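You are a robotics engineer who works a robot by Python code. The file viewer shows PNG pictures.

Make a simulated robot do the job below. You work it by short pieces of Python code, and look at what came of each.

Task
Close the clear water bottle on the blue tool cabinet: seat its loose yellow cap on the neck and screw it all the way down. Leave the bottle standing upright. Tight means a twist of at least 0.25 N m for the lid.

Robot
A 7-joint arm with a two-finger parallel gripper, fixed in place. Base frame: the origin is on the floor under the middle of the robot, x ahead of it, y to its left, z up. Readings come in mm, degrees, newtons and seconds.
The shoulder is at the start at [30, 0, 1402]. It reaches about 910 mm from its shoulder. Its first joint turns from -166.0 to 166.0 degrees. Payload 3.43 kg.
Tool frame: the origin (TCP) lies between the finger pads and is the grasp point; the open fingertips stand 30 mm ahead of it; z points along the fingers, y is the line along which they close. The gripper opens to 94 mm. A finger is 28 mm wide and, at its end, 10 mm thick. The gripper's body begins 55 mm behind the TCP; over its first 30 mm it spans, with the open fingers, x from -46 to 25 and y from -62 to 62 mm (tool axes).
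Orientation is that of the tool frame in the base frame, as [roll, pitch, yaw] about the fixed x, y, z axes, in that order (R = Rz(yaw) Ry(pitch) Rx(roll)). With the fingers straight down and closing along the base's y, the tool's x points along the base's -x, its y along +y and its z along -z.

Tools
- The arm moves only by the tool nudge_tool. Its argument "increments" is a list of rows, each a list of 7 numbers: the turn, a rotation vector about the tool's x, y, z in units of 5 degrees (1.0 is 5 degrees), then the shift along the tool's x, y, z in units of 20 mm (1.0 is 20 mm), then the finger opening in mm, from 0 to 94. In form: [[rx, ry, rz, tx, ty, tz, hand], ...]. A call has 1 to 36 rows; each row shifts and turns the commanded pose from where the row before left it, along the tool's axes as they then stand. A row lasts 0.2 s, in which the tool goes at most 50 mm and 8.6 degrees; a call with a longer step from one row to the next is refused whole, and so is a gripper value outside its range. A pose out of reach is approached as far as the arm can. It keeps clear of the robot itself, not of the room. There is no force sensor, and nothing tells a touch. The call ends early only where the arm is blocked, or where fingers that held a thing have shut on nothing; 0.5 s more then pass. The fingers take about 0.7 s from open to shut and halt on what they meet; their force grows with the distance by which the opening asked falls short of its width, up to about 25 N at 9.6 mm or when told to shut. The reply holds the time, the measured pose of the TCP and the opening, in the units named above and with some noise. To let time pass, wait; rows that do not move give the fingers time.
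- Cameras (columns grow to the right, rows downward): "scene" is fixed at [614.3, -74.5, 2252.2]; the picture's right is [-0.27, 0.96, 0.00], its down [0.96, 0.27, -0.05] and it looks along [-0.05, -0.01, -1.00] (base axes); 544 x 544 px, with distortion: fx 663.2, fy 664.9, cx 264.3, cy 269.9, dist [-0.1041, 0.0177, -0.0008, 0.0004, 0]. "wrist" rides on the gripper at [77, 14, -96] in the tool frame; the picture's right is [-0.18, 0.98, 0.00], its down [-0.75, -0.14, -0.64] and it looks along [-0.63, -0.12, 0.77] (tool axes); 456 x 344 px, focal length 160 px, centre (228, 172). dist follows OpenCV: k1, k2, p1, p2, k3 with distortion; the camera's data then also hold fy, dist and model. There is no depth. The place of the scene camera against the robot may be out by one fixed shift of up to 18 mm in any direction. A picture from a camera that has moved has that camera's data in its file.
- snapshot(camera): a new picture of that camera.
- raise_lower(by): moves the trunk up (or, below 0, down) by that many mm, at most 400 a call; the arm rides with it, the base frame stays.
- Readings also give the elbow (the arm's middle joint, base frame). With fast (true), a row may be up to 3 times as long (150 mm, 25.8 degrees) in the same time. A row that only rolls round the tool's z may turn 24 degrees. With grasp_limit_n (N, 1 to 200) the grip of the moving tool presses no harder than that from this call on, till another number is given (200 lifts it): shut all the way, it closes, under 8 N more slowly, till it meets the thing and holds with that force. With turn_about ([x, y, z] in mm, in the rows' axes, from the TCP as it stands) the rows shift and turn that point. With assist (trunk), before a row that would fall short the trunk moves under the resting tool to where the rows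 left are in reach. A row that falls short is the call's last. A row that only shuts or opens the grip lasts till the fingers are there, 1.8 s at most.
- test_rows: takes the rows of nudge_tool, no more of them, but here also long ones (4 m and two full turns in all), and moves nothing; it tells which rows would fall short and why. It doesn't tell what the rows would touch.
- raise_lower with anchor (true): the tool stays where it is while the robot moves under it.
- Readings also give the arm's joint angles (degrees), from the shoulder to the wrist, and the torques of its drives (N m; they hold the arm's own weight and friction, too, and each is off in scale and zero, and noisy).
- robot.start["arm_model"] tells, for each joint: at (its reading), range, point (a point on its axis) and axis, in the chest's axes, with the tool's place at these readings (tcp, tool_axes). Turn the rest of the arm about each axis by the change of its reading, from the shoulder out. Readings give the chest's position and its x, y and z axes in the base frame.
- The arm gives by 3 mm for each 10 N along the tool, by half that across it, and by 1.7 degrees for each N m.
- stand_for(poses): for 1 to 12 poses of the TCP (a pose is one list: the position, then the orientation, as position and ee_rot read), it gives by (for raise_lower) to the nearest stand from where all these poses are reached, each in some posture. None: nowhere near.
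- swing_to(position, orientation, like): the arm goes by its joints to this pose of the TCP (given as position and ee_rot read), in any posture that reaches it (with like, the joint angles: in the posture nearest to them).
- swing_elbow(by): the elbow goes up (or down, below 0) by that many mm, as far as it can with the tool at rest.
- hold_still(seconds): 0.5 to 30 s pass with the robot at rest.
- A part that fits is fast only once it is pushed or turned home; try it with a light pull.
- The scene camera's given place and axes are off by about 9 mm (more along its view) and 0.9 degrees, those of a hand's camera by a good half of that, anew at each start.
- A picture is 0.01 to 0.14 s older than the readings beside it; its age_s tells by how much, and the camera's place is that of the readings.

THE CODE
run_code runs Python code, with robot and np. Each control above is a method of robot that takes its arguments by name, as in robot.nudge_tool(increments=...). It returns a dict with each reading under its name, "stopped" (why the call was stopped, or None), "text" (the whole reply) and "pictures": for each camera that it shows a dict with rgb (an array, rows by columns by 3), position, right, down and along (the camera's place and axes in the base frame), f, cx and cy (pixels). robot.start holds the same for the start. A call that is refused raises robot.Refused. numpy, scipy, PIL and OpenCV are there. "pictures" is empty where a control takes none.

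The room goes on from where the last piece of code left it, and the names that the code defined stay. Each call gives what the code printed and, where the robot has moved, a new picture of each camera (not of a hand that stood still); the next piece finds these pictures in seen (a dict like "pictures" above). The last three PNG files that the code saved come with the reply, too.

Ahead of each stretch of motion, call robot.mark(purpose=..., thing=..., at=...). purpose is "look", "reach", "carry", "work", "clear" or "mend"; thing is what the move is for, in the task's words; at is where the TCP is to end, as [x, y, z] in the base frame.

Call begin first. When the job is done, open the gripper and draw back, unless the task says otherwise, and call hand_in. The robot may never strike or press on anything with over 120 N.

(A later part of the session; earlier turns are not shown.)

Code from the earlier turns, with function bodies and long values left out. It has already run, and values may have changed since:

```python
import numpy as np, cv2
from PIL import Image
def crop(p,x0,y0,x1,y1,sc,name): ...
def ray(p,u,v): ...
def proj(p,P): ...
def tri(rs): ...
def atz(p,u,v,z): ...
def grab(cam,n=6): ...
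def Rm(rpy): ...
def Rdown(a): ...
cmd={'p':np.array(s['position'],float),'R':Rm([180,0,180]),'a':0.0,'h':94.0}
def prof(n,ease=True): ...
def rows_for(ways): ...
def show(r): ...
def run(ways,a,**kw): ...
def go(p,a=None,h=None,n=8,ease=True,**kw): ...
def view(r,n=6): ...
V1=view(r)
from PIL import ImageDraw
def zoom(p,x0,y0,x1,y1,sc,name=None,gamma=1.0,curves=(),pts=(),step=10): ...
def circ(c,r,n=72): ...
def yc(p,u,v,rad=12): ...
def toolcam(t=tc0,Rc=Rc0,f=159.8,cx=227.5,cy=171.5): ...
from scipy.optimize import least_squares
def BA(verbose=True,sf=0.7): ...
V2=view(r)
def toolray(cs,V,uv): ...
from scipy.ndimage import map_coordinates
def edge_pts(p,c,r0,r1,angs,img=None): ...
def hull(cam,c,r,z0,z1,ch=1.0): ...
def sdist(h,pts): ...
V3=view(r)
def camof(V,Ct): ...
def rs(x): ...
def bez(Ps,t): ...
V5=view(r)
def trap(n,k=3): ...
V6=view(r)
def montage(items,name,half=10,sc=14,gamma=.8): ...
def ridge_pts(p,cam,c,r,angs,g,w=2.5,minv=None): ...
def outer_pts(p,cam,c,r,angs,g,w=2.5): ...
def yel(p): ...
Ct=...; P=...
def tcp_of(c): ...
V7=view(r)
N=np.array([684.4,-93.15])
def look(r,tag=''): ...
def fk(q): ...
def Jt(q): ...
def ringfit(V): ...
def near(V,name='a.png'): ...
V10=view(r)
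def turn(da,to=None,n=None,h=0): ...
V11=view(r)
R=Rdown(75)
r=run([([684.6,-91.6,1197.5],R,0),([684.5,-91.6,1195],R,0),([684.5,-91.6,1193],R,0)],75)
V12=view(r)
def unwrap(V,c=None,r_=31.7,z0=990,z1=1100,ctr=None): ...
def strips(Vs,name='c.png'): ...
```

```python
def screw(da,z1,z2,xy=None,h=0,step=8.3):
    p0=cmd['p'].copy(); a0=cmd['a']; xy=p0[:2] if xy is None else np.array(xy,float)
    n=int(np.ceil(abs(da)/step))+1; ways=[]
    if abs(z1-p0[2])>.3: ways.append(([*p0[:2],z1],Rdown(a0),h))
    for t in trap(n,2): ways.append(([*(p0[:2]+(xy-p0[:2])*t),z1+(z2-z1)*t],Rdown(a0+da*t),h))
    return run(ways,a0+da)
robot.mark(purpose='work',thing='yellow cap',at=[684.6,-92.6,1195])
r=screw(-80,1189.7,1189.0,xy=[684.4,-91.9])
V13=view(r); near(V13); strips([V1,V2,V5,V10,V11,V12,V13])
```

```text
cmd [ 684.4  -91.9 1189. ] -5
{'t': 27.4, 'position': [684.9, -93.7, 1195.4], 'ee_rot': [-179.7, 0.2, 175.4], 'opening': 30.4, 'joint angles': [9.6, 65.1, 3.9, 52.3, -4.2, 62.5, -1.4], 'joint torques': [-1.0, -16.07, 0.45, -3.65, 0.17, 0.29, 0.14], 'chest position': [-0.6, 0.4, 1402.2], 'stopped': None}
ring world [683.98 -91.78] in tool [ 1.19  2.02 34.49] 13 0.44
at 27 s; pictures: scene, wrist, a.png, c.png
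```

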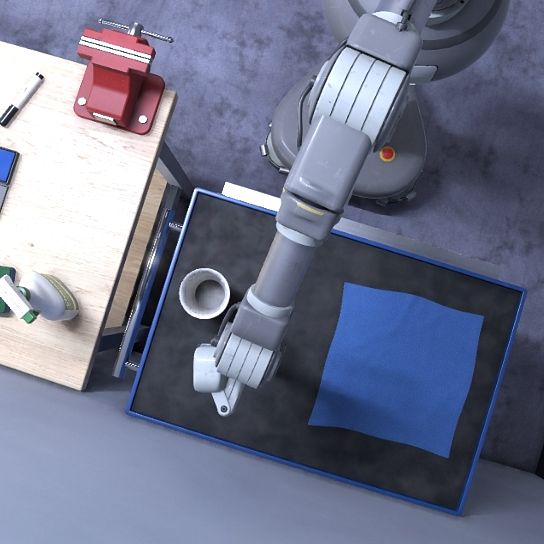

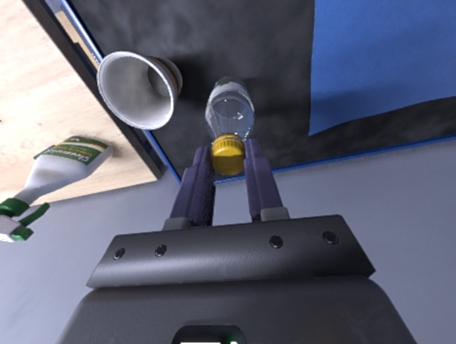

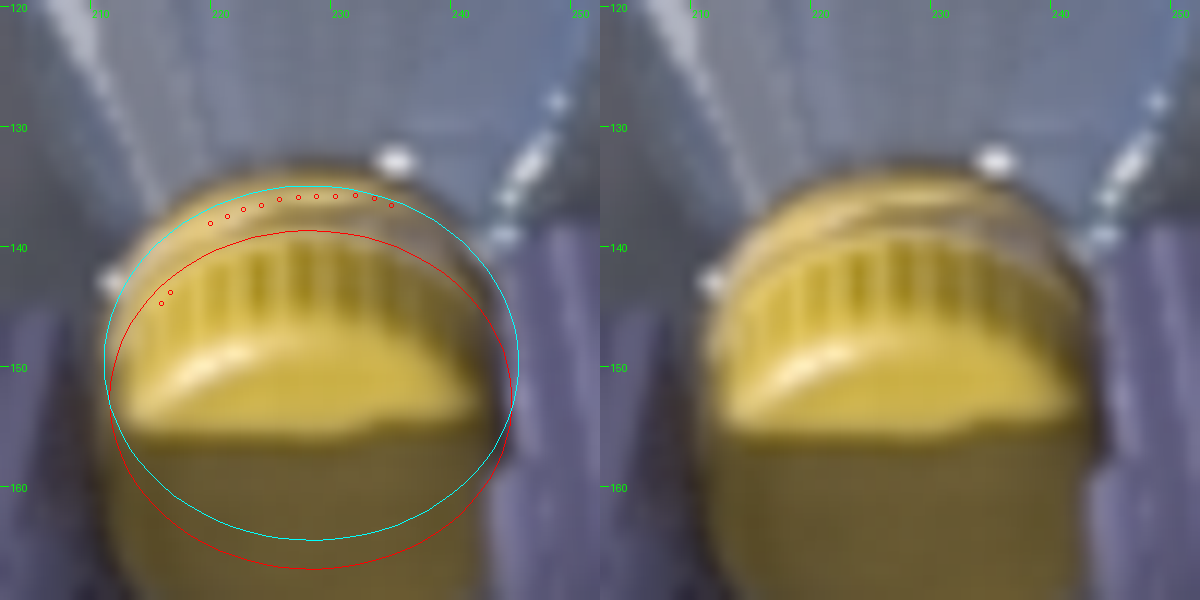

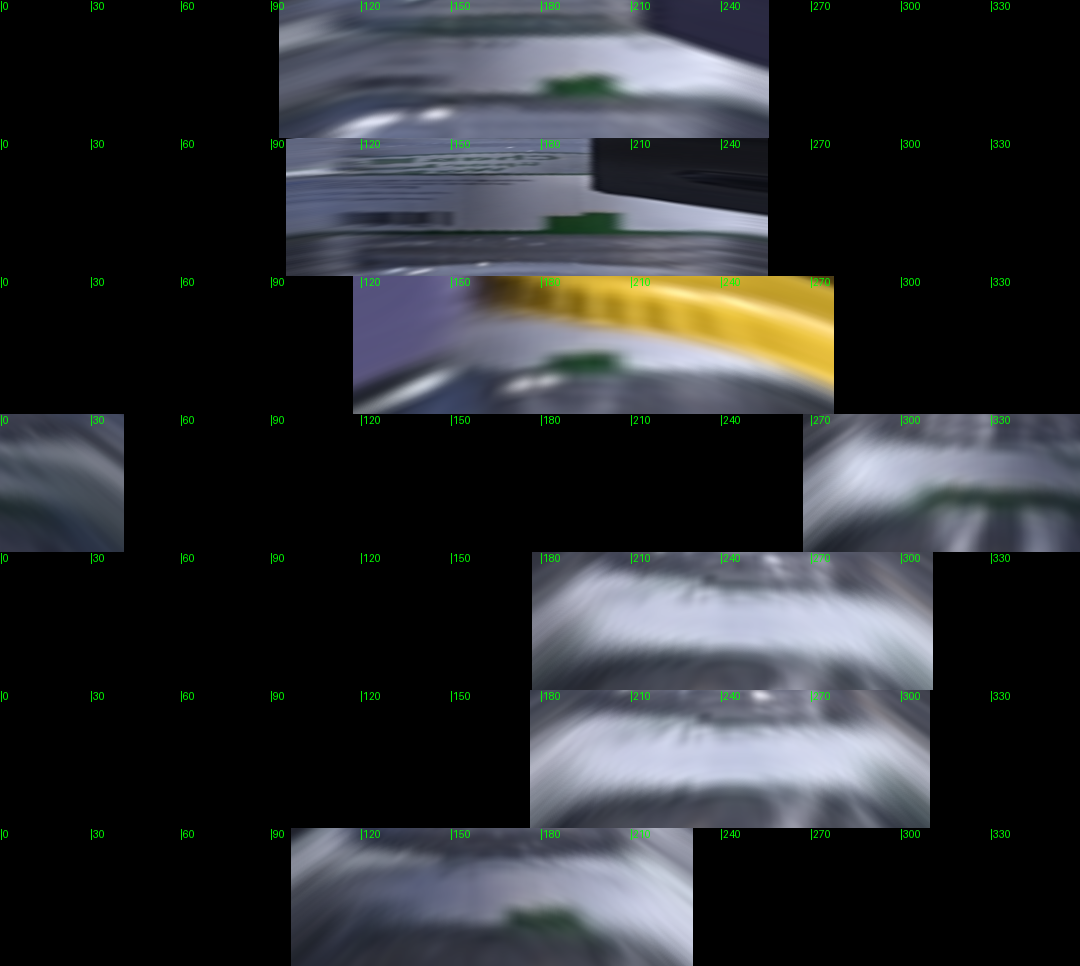

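```python
r=screw(-90,1189.0,1187.8)
V14=view(r); near(V14); strips([V1,V2,V6,V10,V12,V13,V14])
```

```text
cmd [ 684.4  -91.9 1187.8] -95
{'t': 30.5, 'position': [685.3, -92.5, 1195.7], 'ee_rot': [179.8, 0.2, 85.1], 'opening': 30.4, 'joint angles': [2.3, 65.9, -13.7, 52.1, 13.8, 63.2, 80.7], 'joint torques': [-2.13, -17.0, 0.13, -4.04, 0.3, 0.13, 0.16], 'chest position': [-0.9, 0.2, 1402.3], 'stopped': None}
numpy/_core/_methods.py:222: RuntimeWarning: Degrees of freedom <= 0 for slice
  ret = _var(a, axis=axis, dtype=dtype, out=out, ddof=ddof,
numpy/_core/_methods.py:180: RuntimeWarning: invalid value encountered in divide
  arrmean = um.true_divide(arrmean, div, out=arrmean,
numpy/_core/_methods.py:214: RuntimeWarning: invalid value encountered in scalar divide
  ret = ret.dtype.type(ret / rcount)
ring world [684.4  -93.15] in tool [-0.6  -0.96 34.81] 0 nan
at 30 s; pictures: scene, wrist, a.png, c.png
```

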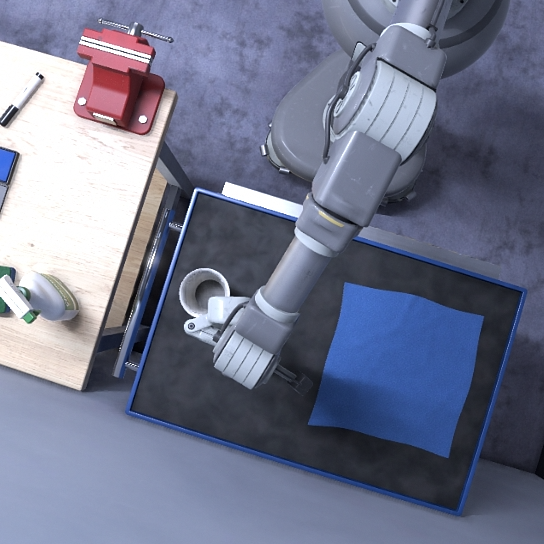

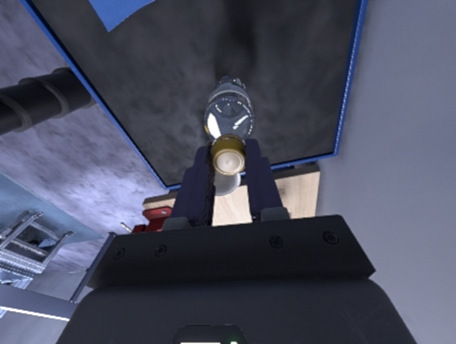

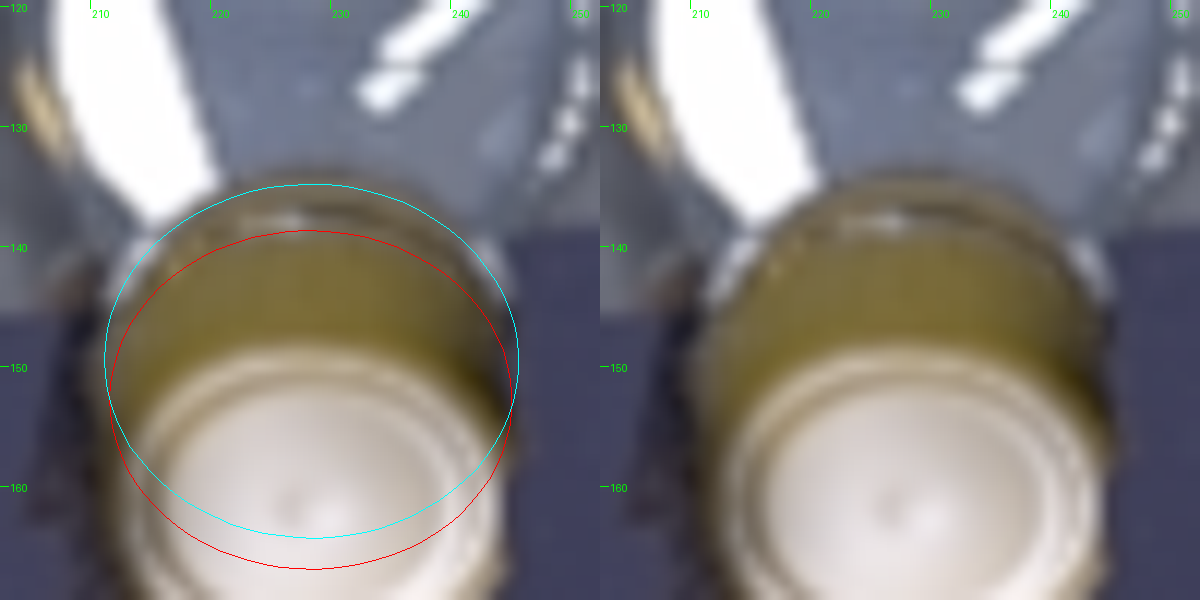

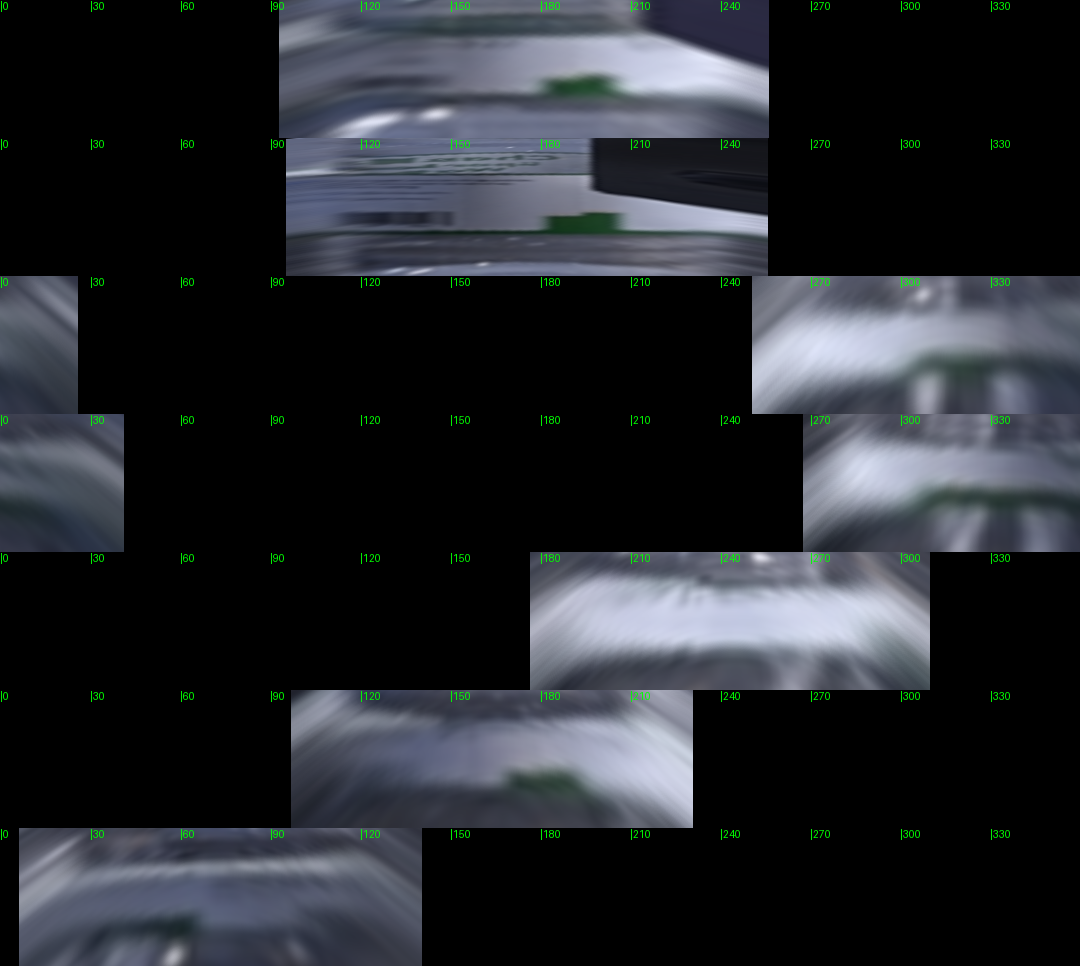

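```python
def near(V,name='a.png'):
    c=camof(V,Ct); M=Image.new('RGB',(1200,600))
    M.paste(zoom(V,203,120,253,170,12,None,.7),(0,0))
    M.paste(zoom(V,203,70,253,120,12,None,.7,curves=[proj(c,circ([*N,967],31))]),(600,0)); M.save(name)
r=screw(-85,1187.8,1187.2)
V15=view(r); near(V15); strips([V2,V6,V10,V12,V13,V14,V15])
```

```text
cmd [ 684.4  -91.9 1187.2] -180
{'t': 33.2, 'position': [684.6, -91.6, 1193.6], 'ee_rot': [179.8, -0.3, 0.7], 'opening': 30.4, 'joint angles': [-3.9, 68.0, -28.9, 52.4, 29.5, 65.3, 158.5], 'joint torques': [0.5, -16.15, -2.43, -3.23, -0.18, 0.04, 0.16], 'chest position': [-1.1, 0.7, 1402.3], 'stopped': None}
at 33 s; pictures: scene, wrist, a.png, c.png
```

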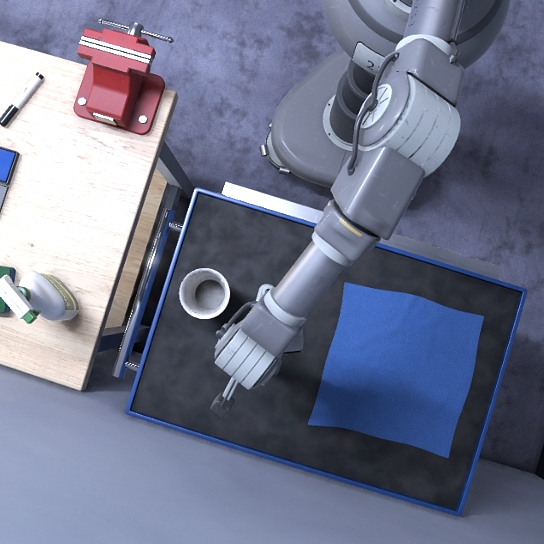

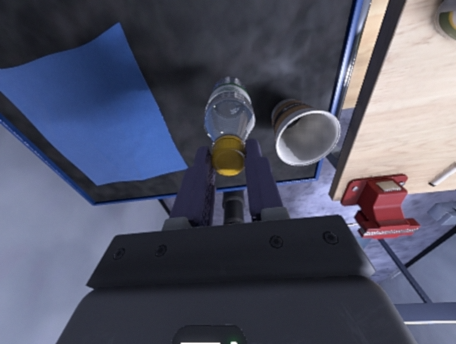

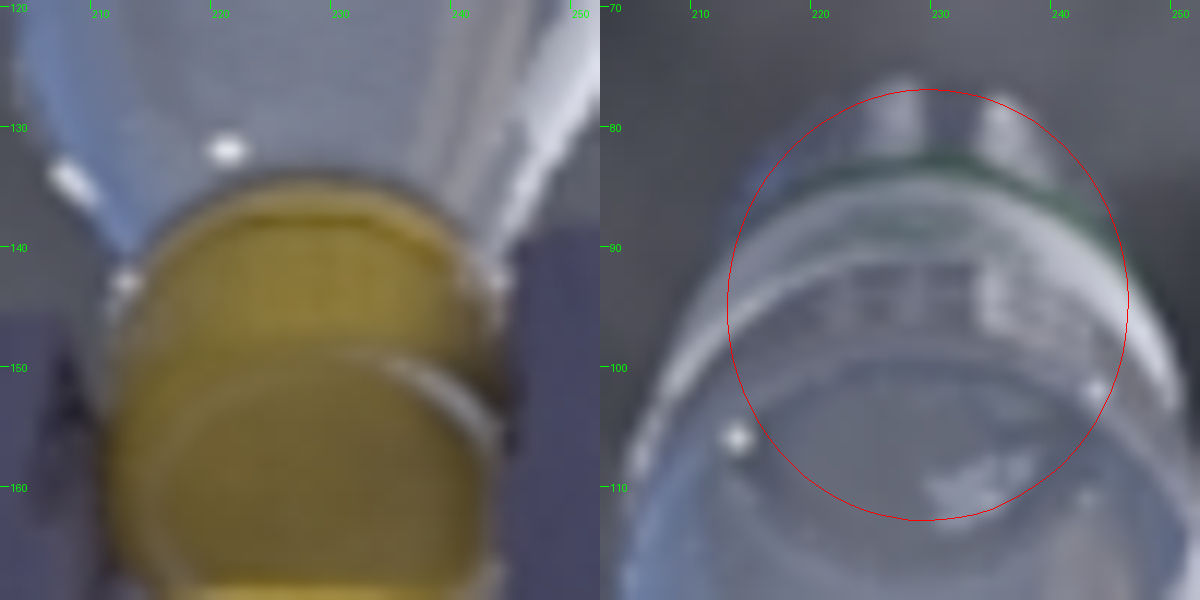

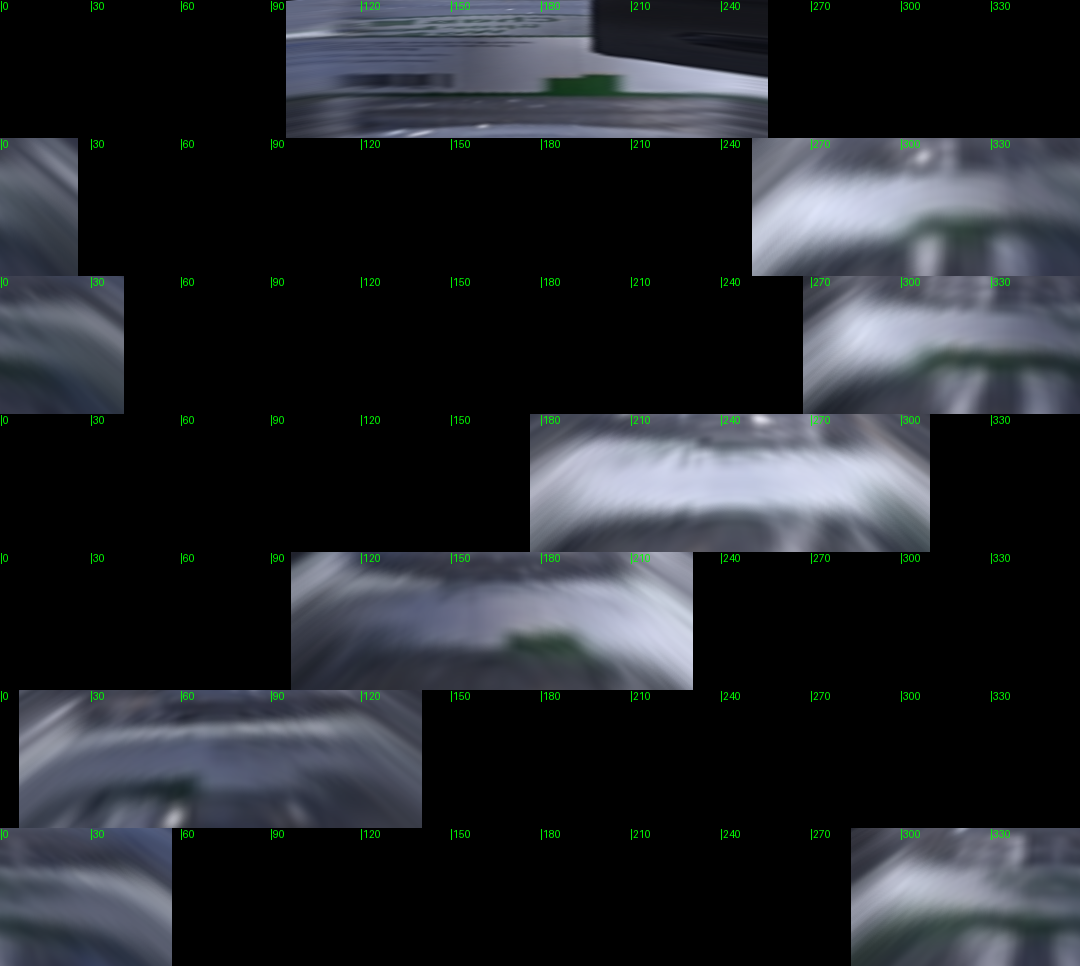

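```python
robot.mark(purpose='reach',thing='yellow cap',at=[684.6,-92.6,1194])
p=[684.4,-92.1,1194.2]
ways=[([684.4,-92.0,1191],Rdown(-180),0),(p,Rdown(-180),0),(p,Rdown(-180),46)]
ways+=[(p,Rdown(-180+200*t),46) for t in trap(11,3)]
r=run(ways,20)
V16=view(r); near(V16); strips([V2,V5,V13,V16])
zoom(V16,180,115,290,205,10,'b.png',.7,curves=[proj(Ct,circ([0,0,z],r_)) for z,r_ in ((31.5,15.3),(19.5,14.3))])
```

```text
cmd [ 684.4  -92.1 1194.2] 20
{'t': 37.0, 'position': [684.9, -91.9, 1194.0], 'ee_rot': [179.8, -0.1, -159.9], 'opening': 46.4, 'joint angles': [11.4, 65.6, 8.1, 52.1, -8.1, 63.0, -24.4], 'joint torques': [-0.82, -26.19, 1.09, -8.84, 0.15, -0.02, 0.08], 'chest position': [0.9, 0.3, 1402.1], 'stopped': None}
at 37 s; pictures: scene, wrist, a.png, c.png, b.png
```

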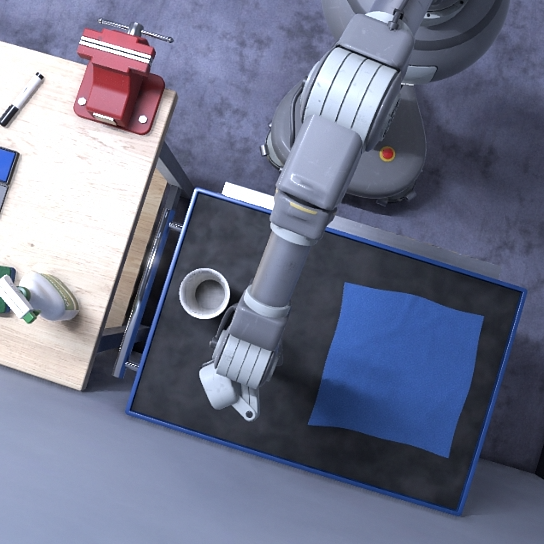

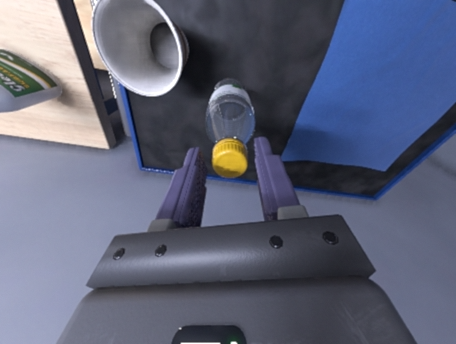

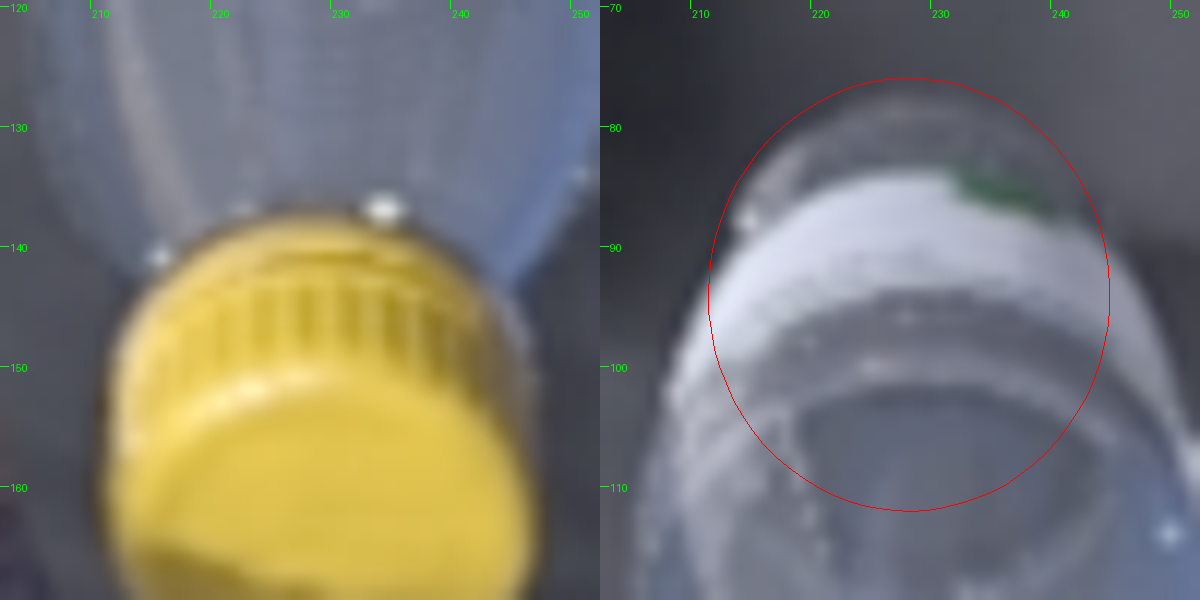

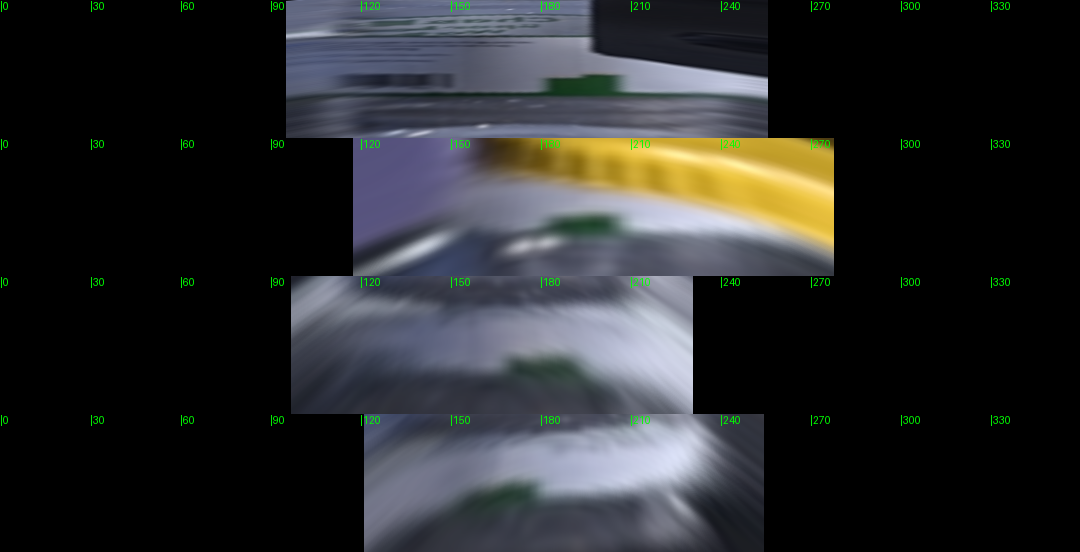

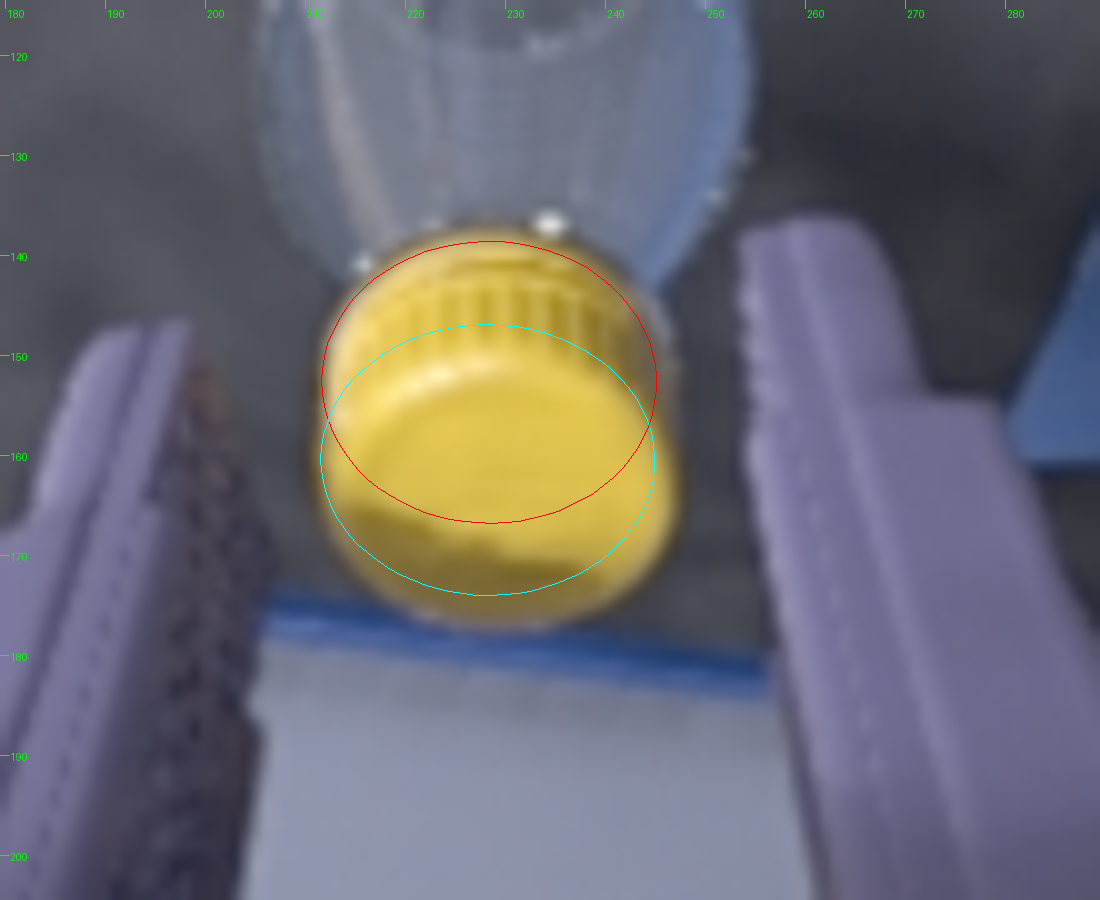

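```python
def yb(V): a=V['rgbf']; return a[...,0]*.6+a[...,1]*.4-.5*a[...,2]
def capfit(V,zt,cen=(229,157)):
    e=edge_pts(V,cen,14,24,np.arange(0,360,8),img=yb(V))
    def f(x): return sdist(hull(Ct,x[:2]-100,x[2],zt+17.0,zt,1.2),e)
    sol=least_squares(f,[100,100,15.3],diff_step=1e-3,loss='soft_l1',f_scale=.3); x=sol.x; x[:2]-=100
    w=V['tcp']+V['R']@np.array([x[0],x[1],zt]); print('tool',x.round(2),'world',w.round(1),np.std(sol.fun).round(2)); return x,w,e
x,w,e=capfit(V16,19.7)
capfit(V15,19.3,(228,155));capfit(V12,19.3,(228,155))
N2=w[:2]
c=camof(V16,Ct)
zoom(V16,195,65,265,185,9,'a.png',.7,pts=e,curves=[proj(c,circ([*N2,967],31)),proj(c,circ([*N2,1022],31.7)),proj(c,circ([*N2,1072],31.7))])
def strips2(items,name='c.png',gamma=.8):
    a=np.vstack([unwrap(V,ctr=c_) for V,c_ in items]); im=Image.fromarray((255*(a/255.)**gamma).astype(np.uint8)); d=ImageDraw.Draw(im)
    for a in range(0,360,15):
        for j in range(len(items)): d.text((a*3,j*138),'|%d'%a,fill=(0,255,0))
    im.save(name)
strips2([(V2,N),(V7,N),(V13,N),(V14,N),(V14,N2),(V15,N),(V15,N2),(V16,N2)])
```

```text
tool [-3.36  0.26 16.23] world [ 687.9  -90.4 1174.3] 0.87
tool [ 0.09 -0.29 16.12] world [ 684.8  -91.4 1174.3] 1.26
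tool [ 1.31  0.02 16.01] world [ 684.3  -93.2 1177.3] 1.15
at 37 s; pictures: a.png, c.png
```

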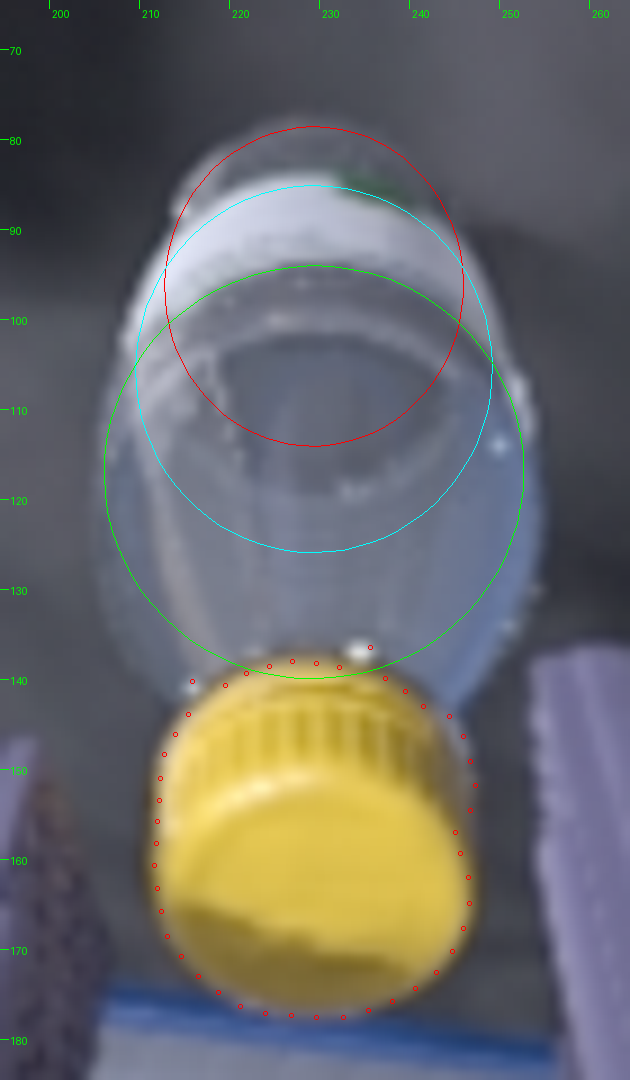

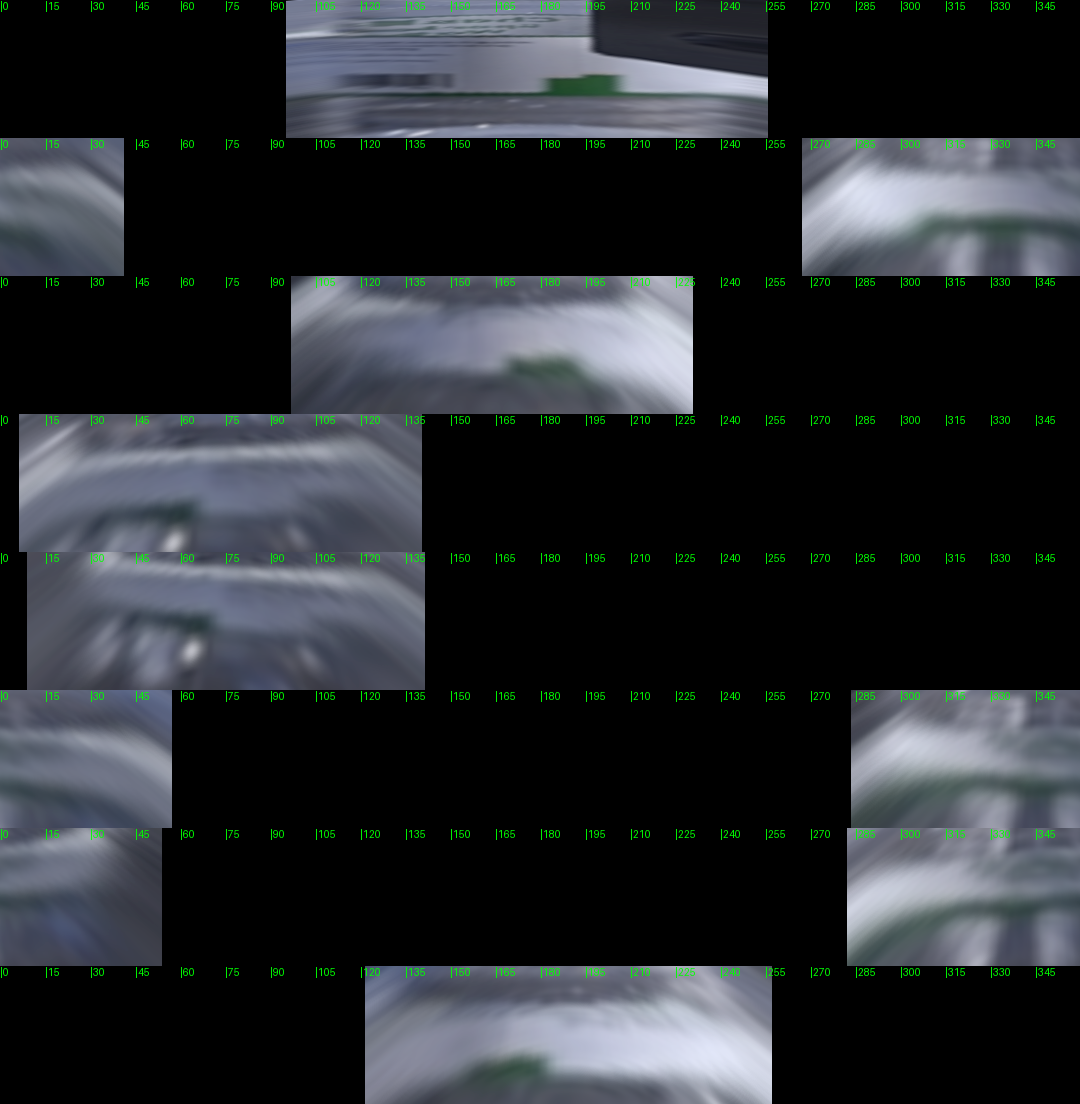

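```python
R=Rdown(20); N=np.array([687.6,-90.3])
robot.mark(purpose='reach',thing='yellow cap',at=[687.6,-90.3,1193.7])
p=[687.1,-90.5,1193.8]
r=run([([686,-91.2,1194],R,38),(p,R,38),(p,R,0)],20)
V17=view(r)
robot.mark(purpose='work',thing='yellow cap',at=[687.6,-90.3,1193.5])
r=run([([687.1,-90.4,1190.5],R,0),([687.1,-90.3,1187],R,0),([687.1,-90.2,1184],R,0)],20)
V18=view(r)
def pair(Vs,name='a.png'):
    M=Image.new('RGB',(360*len(Vs),720))
    for i,V in enumerate(Vs): M.paste(zoom(V,198,65,258,185,6,None,.7,curves=[proj(camof(V,Ct),circ([*N,967],31))]),(360*i,0))
    M.save(name)
pair([V16,V17,V18]); strips2([(V16,N),(V17,N),(V18,N)])
```

```text
cmd [ 687.1  -90.5 1193.8] 20
{'t': 38.0, 'position': [687.7, -90.2, 1192.5], 'ee_rot': [179.8, -0.2, -159.9], 'opening': 30.6, 'joint angles': [11.2, 66.2, 8.1, 50.8, -8.1, 63.7, -24.4], 'joint torques': [-0.63, -27.1, 1.55, -7.67, 0.11, -0.16, 0.05], 'chest position': [0.7, 0.2, 1402.1], 'stopped': None}
cmd [ 687.1  -90.2 1184. ] 20
{'t': 39.1, 'position': [687.4, -90.0, 1192.5], 'ee_rot': [179.9, 0.0, -160.1], 'opening': 30.6, 'joint angles': [11.2, 66.3, 8.0, 50.6, -8.1, 63.5, -24.3], 'joint torques': [-1.52, -12.89, 0.77, -2.18, 0.14, -0.21, 0.12], 'chest position': [-1.3, -0.9, 1401.9], 'stopped': None}
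at 39 s; pictures: scene, wrist, a.png, c.png
```

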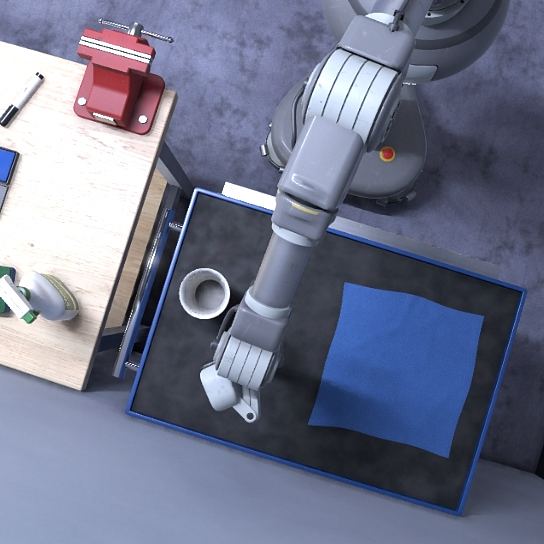

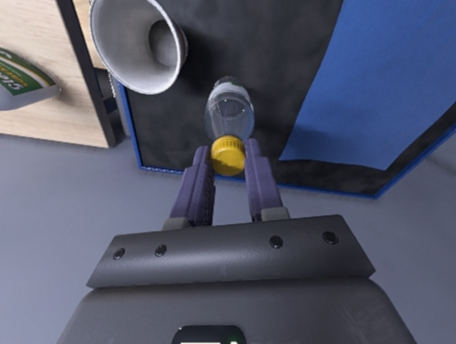

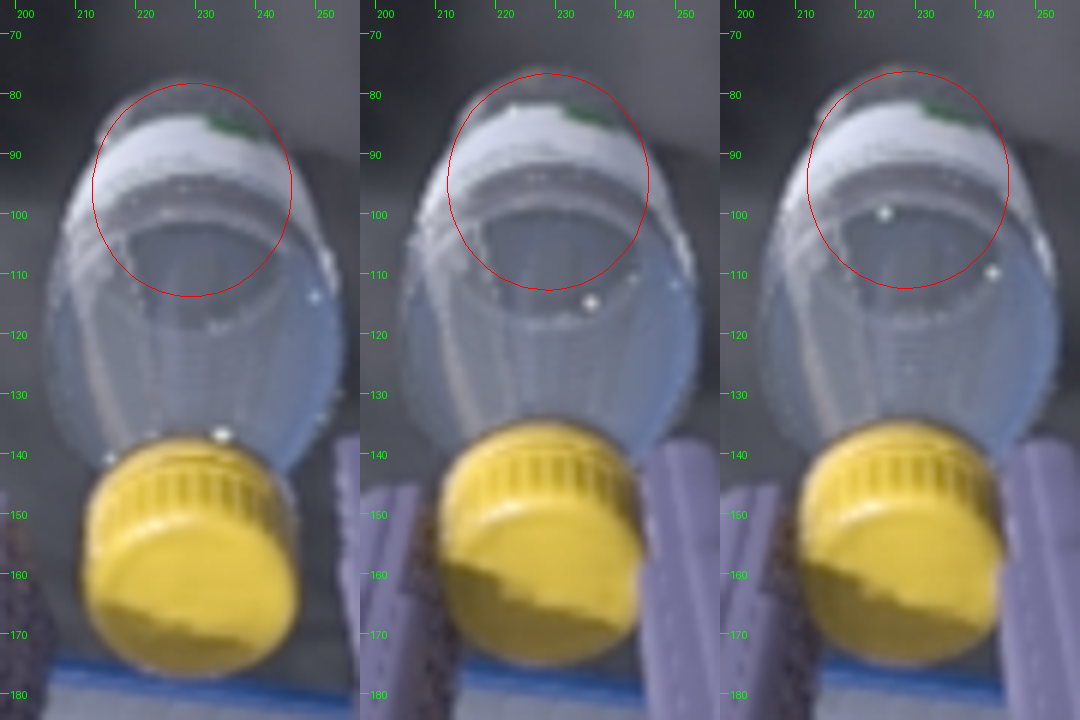

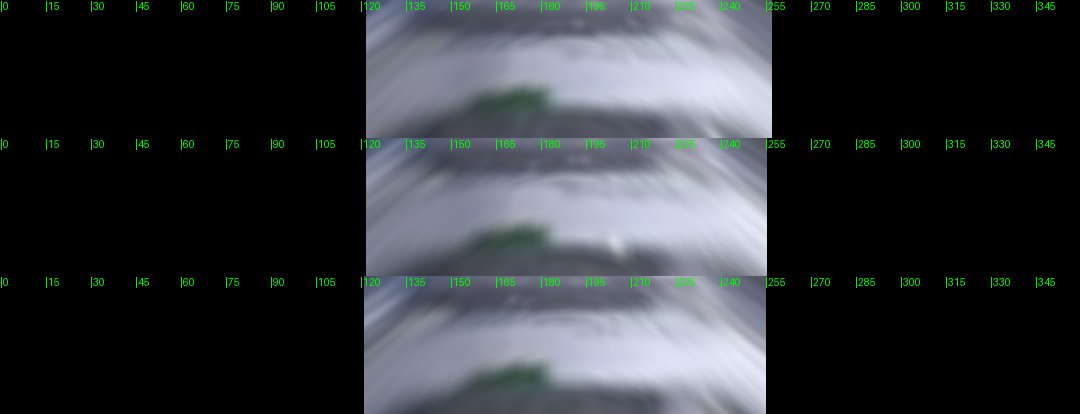

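```python
r=screw(-12,1184,1183.2,step=4)
V19=view(r)
def green(V):
    a=unwrap(V,z0=1015,z1=1048).astype(float); g=np.clip(a[...,1]-(a[...,0]+a[...,2])/2-2,0,None).sum(0)
    th=np.arange(1080)/3; m=(th>100)&(th<215)&(g>g[(th>100)&(th<215)].max()*.5)
    return round(th[m].min(),1),round(th[m].max(),1)
print([green(V) for V in (V16,V17,V18,V19)])
pair([V17,V18,V19]); strips2([(V18,N),(V19,N)])
```

```text
cmd [ 687.1  -90.2 1183.2] 8
{'t': 40.2, 'position': [685.8, -91.9, 1194.7], 'ee_rot': [-179.9, 0.3, -171.3], 'opening': 30.6, 'joint angles': [10.3, 65.8, 5.8, 51.6, -5.9, 62.6, -13.9], 'joint torques': [-1.67, -13.98, 0.88, -1.81, 0.29, -0.56, 0.31], 'chest position': [-1.8, -1.0, 1401.8], 'stopped': None}
[(np.float64(166.7), np.float64(181.0)), (np.float64(166.0), np.float64(180.7)), (np.float64(167.0), np.float64(181.3)), (np.float64(163.0), np.float64(177.3))]
at 40 s; pictures: scene, wrist, a.png, c.png
```

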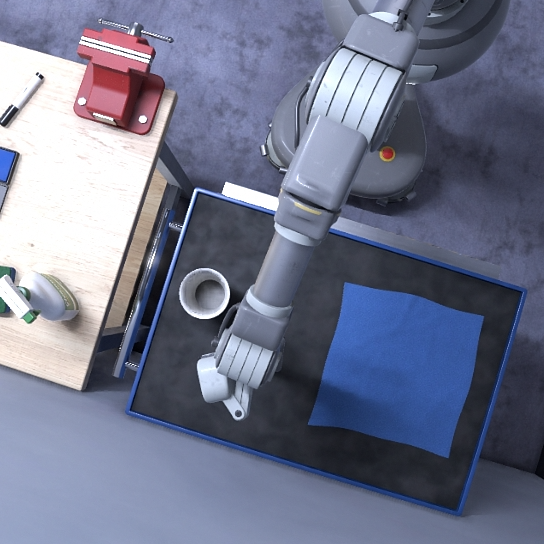

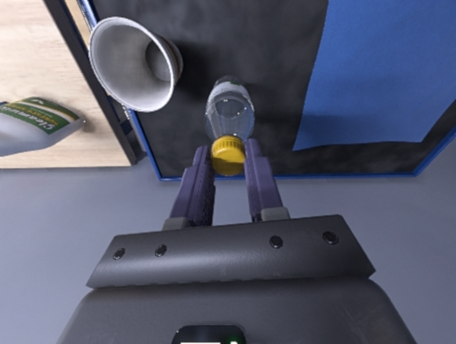

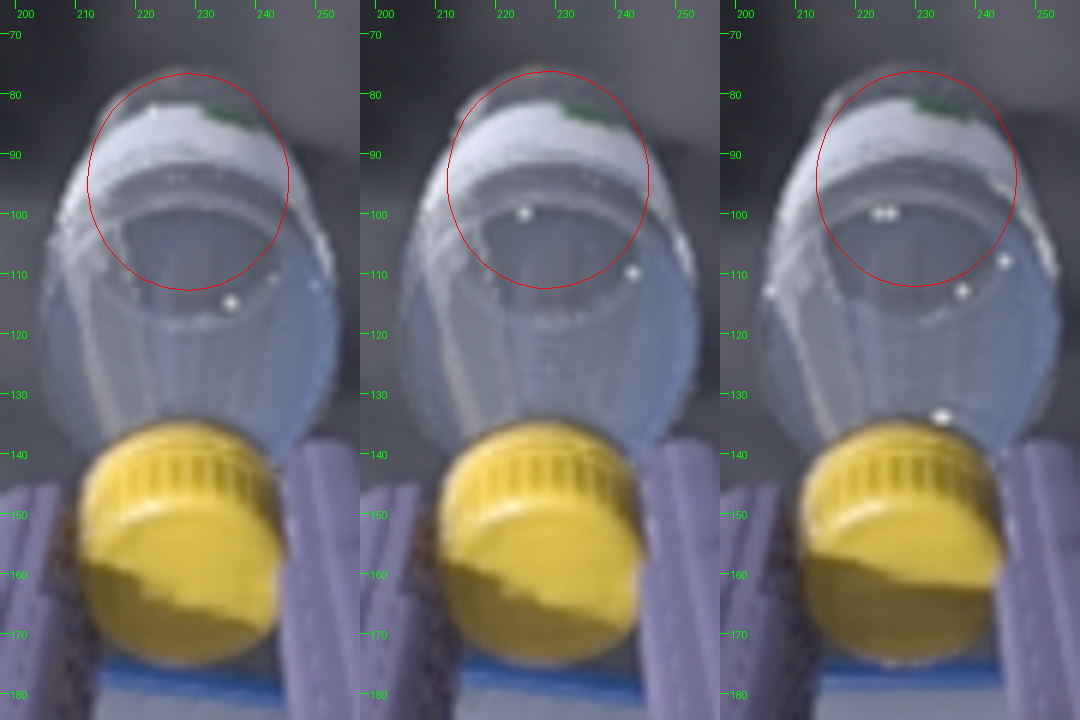

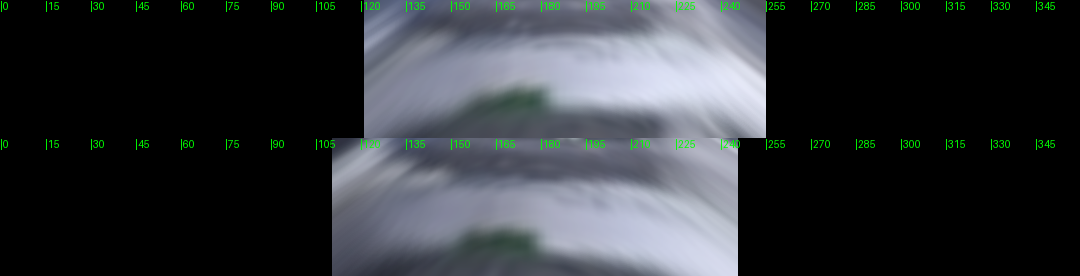

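```python
R=Rdown(8)
r=run([([687.3,-90.0,1181],R,0),([687.4,-89.8,1178.5],R,0)],8)
V20=view(r)
def capshift(Va,Vb):
    # rows of the ring's outer edge and the cap's far edge, along the cap's middle
    out=[]
    for V in (Va,Vb):
        g=yb(V)[:,225:232].mean(1); vv=np.arange(128,184,.05); pr=map_coordinates(g,[vv],order=3); d=np.gradient(pr)
        out.append((vv[vv<140][np.argmax(d[vv<140])],vv[vv>170][np.argmin(d[vv>170])]))
    return np.round(out,2).tolist()
print(capshift(V17,V19),capshift(V19,V20),green(V20))
def wrench(V,ref):
    dt=np.array(V['r']['joint torques'])-np.array(ref['r']['joint torques']); J=Jt(V['r']['joint angles'])
    return np.linalg.lstsq(J[:,:3],-dt,rcond=None)[0].round(1)
print([wrench(V,V17) for V in (V18,V19,V20)])
pair([V18,V19,V20])
```

```text
cmd [ 687.4  -89.8 1178.5] 8
{'t': 40.7, 'position': [685.9, -91.8, 1194.7], 'ee_rot': [-179.8, 0.3, -171.5], 'opening': 30.6, 'joint angles': [10.2, 66.0, 5.7, 51.4, -6.0, 62.6, -13.7], 'joint torques': [-2.62, -8.04, 0.7, 0.35, 0.52, -0.65, 0.3], 'chest position': [-2.7, -0.1, 1402.3], 'stopped': None}
[[135.5, 175.6], [135.6, 175.6]] [[135.6, 175.6], [135.7, 175.45]] (np.float64(161.3), np.float64(176.7))
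[array([-2.7, -0.4, 22. ]), array([-1.9, -0.7, 20.4]), array([-3.5, -1.4, 29.7])]
at 41 s; pictures: scene, wrist, a.png
```

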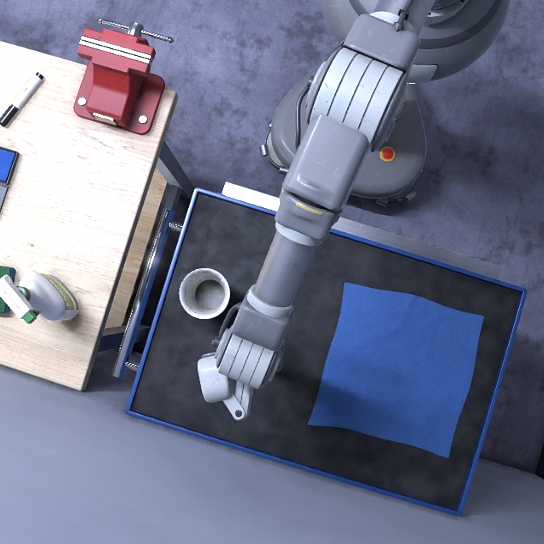

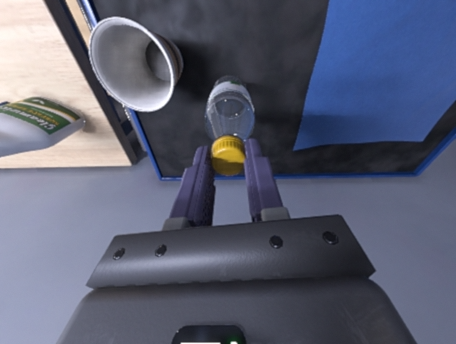

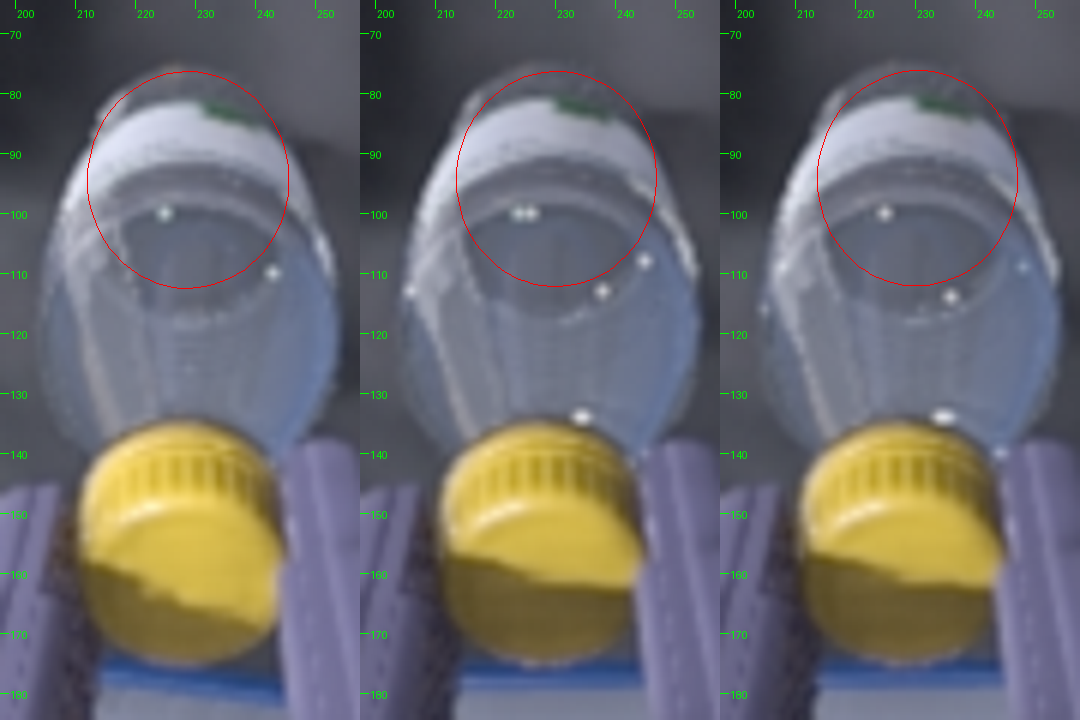

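```python
r=screw(-9,1178.5,1176.5,step=3)
V21=view(r)
print(capshift(V20,V21),green(V21),wrench(V21,V17))
pair([V19,V20,V21]); strips2([(V18,N),(V20,N),(V21,N)])
M=Image.new('RGB',(1200,600))
for i,V in enumerate((V20,V21)): M.paste(zoom(V,203,128,253,178,12,None,.9),(600*i,0))
M.save('b.png')
```

```text
cmd [ 687.4  -89.8 1176.5] -1
{'t': 41.9, 'position': [686.7, -90.8, 1192.5], 'ee_rot': [-179.9, 0.4, 179.6], 'opening': 30.6, 'joint angles': [9.4, 66.2, 4.0, 50.8, -4.1, 62.8, -5.5], 'joint torques': [-0.17, -5.52, -0.31, 1.93, 0.06, -0.56, 0.34], 'chest position': [-3.2, 0.3, 1401.5], 'stopped': None}
[[135.7, 175.45], [135.7, 175.55]] (np.float64(158.0), np.float64(169.0)) [-2.1  1.6 33.2]
at 42 s; pictures: scene, wrist, a.png, c.png, b.png
```

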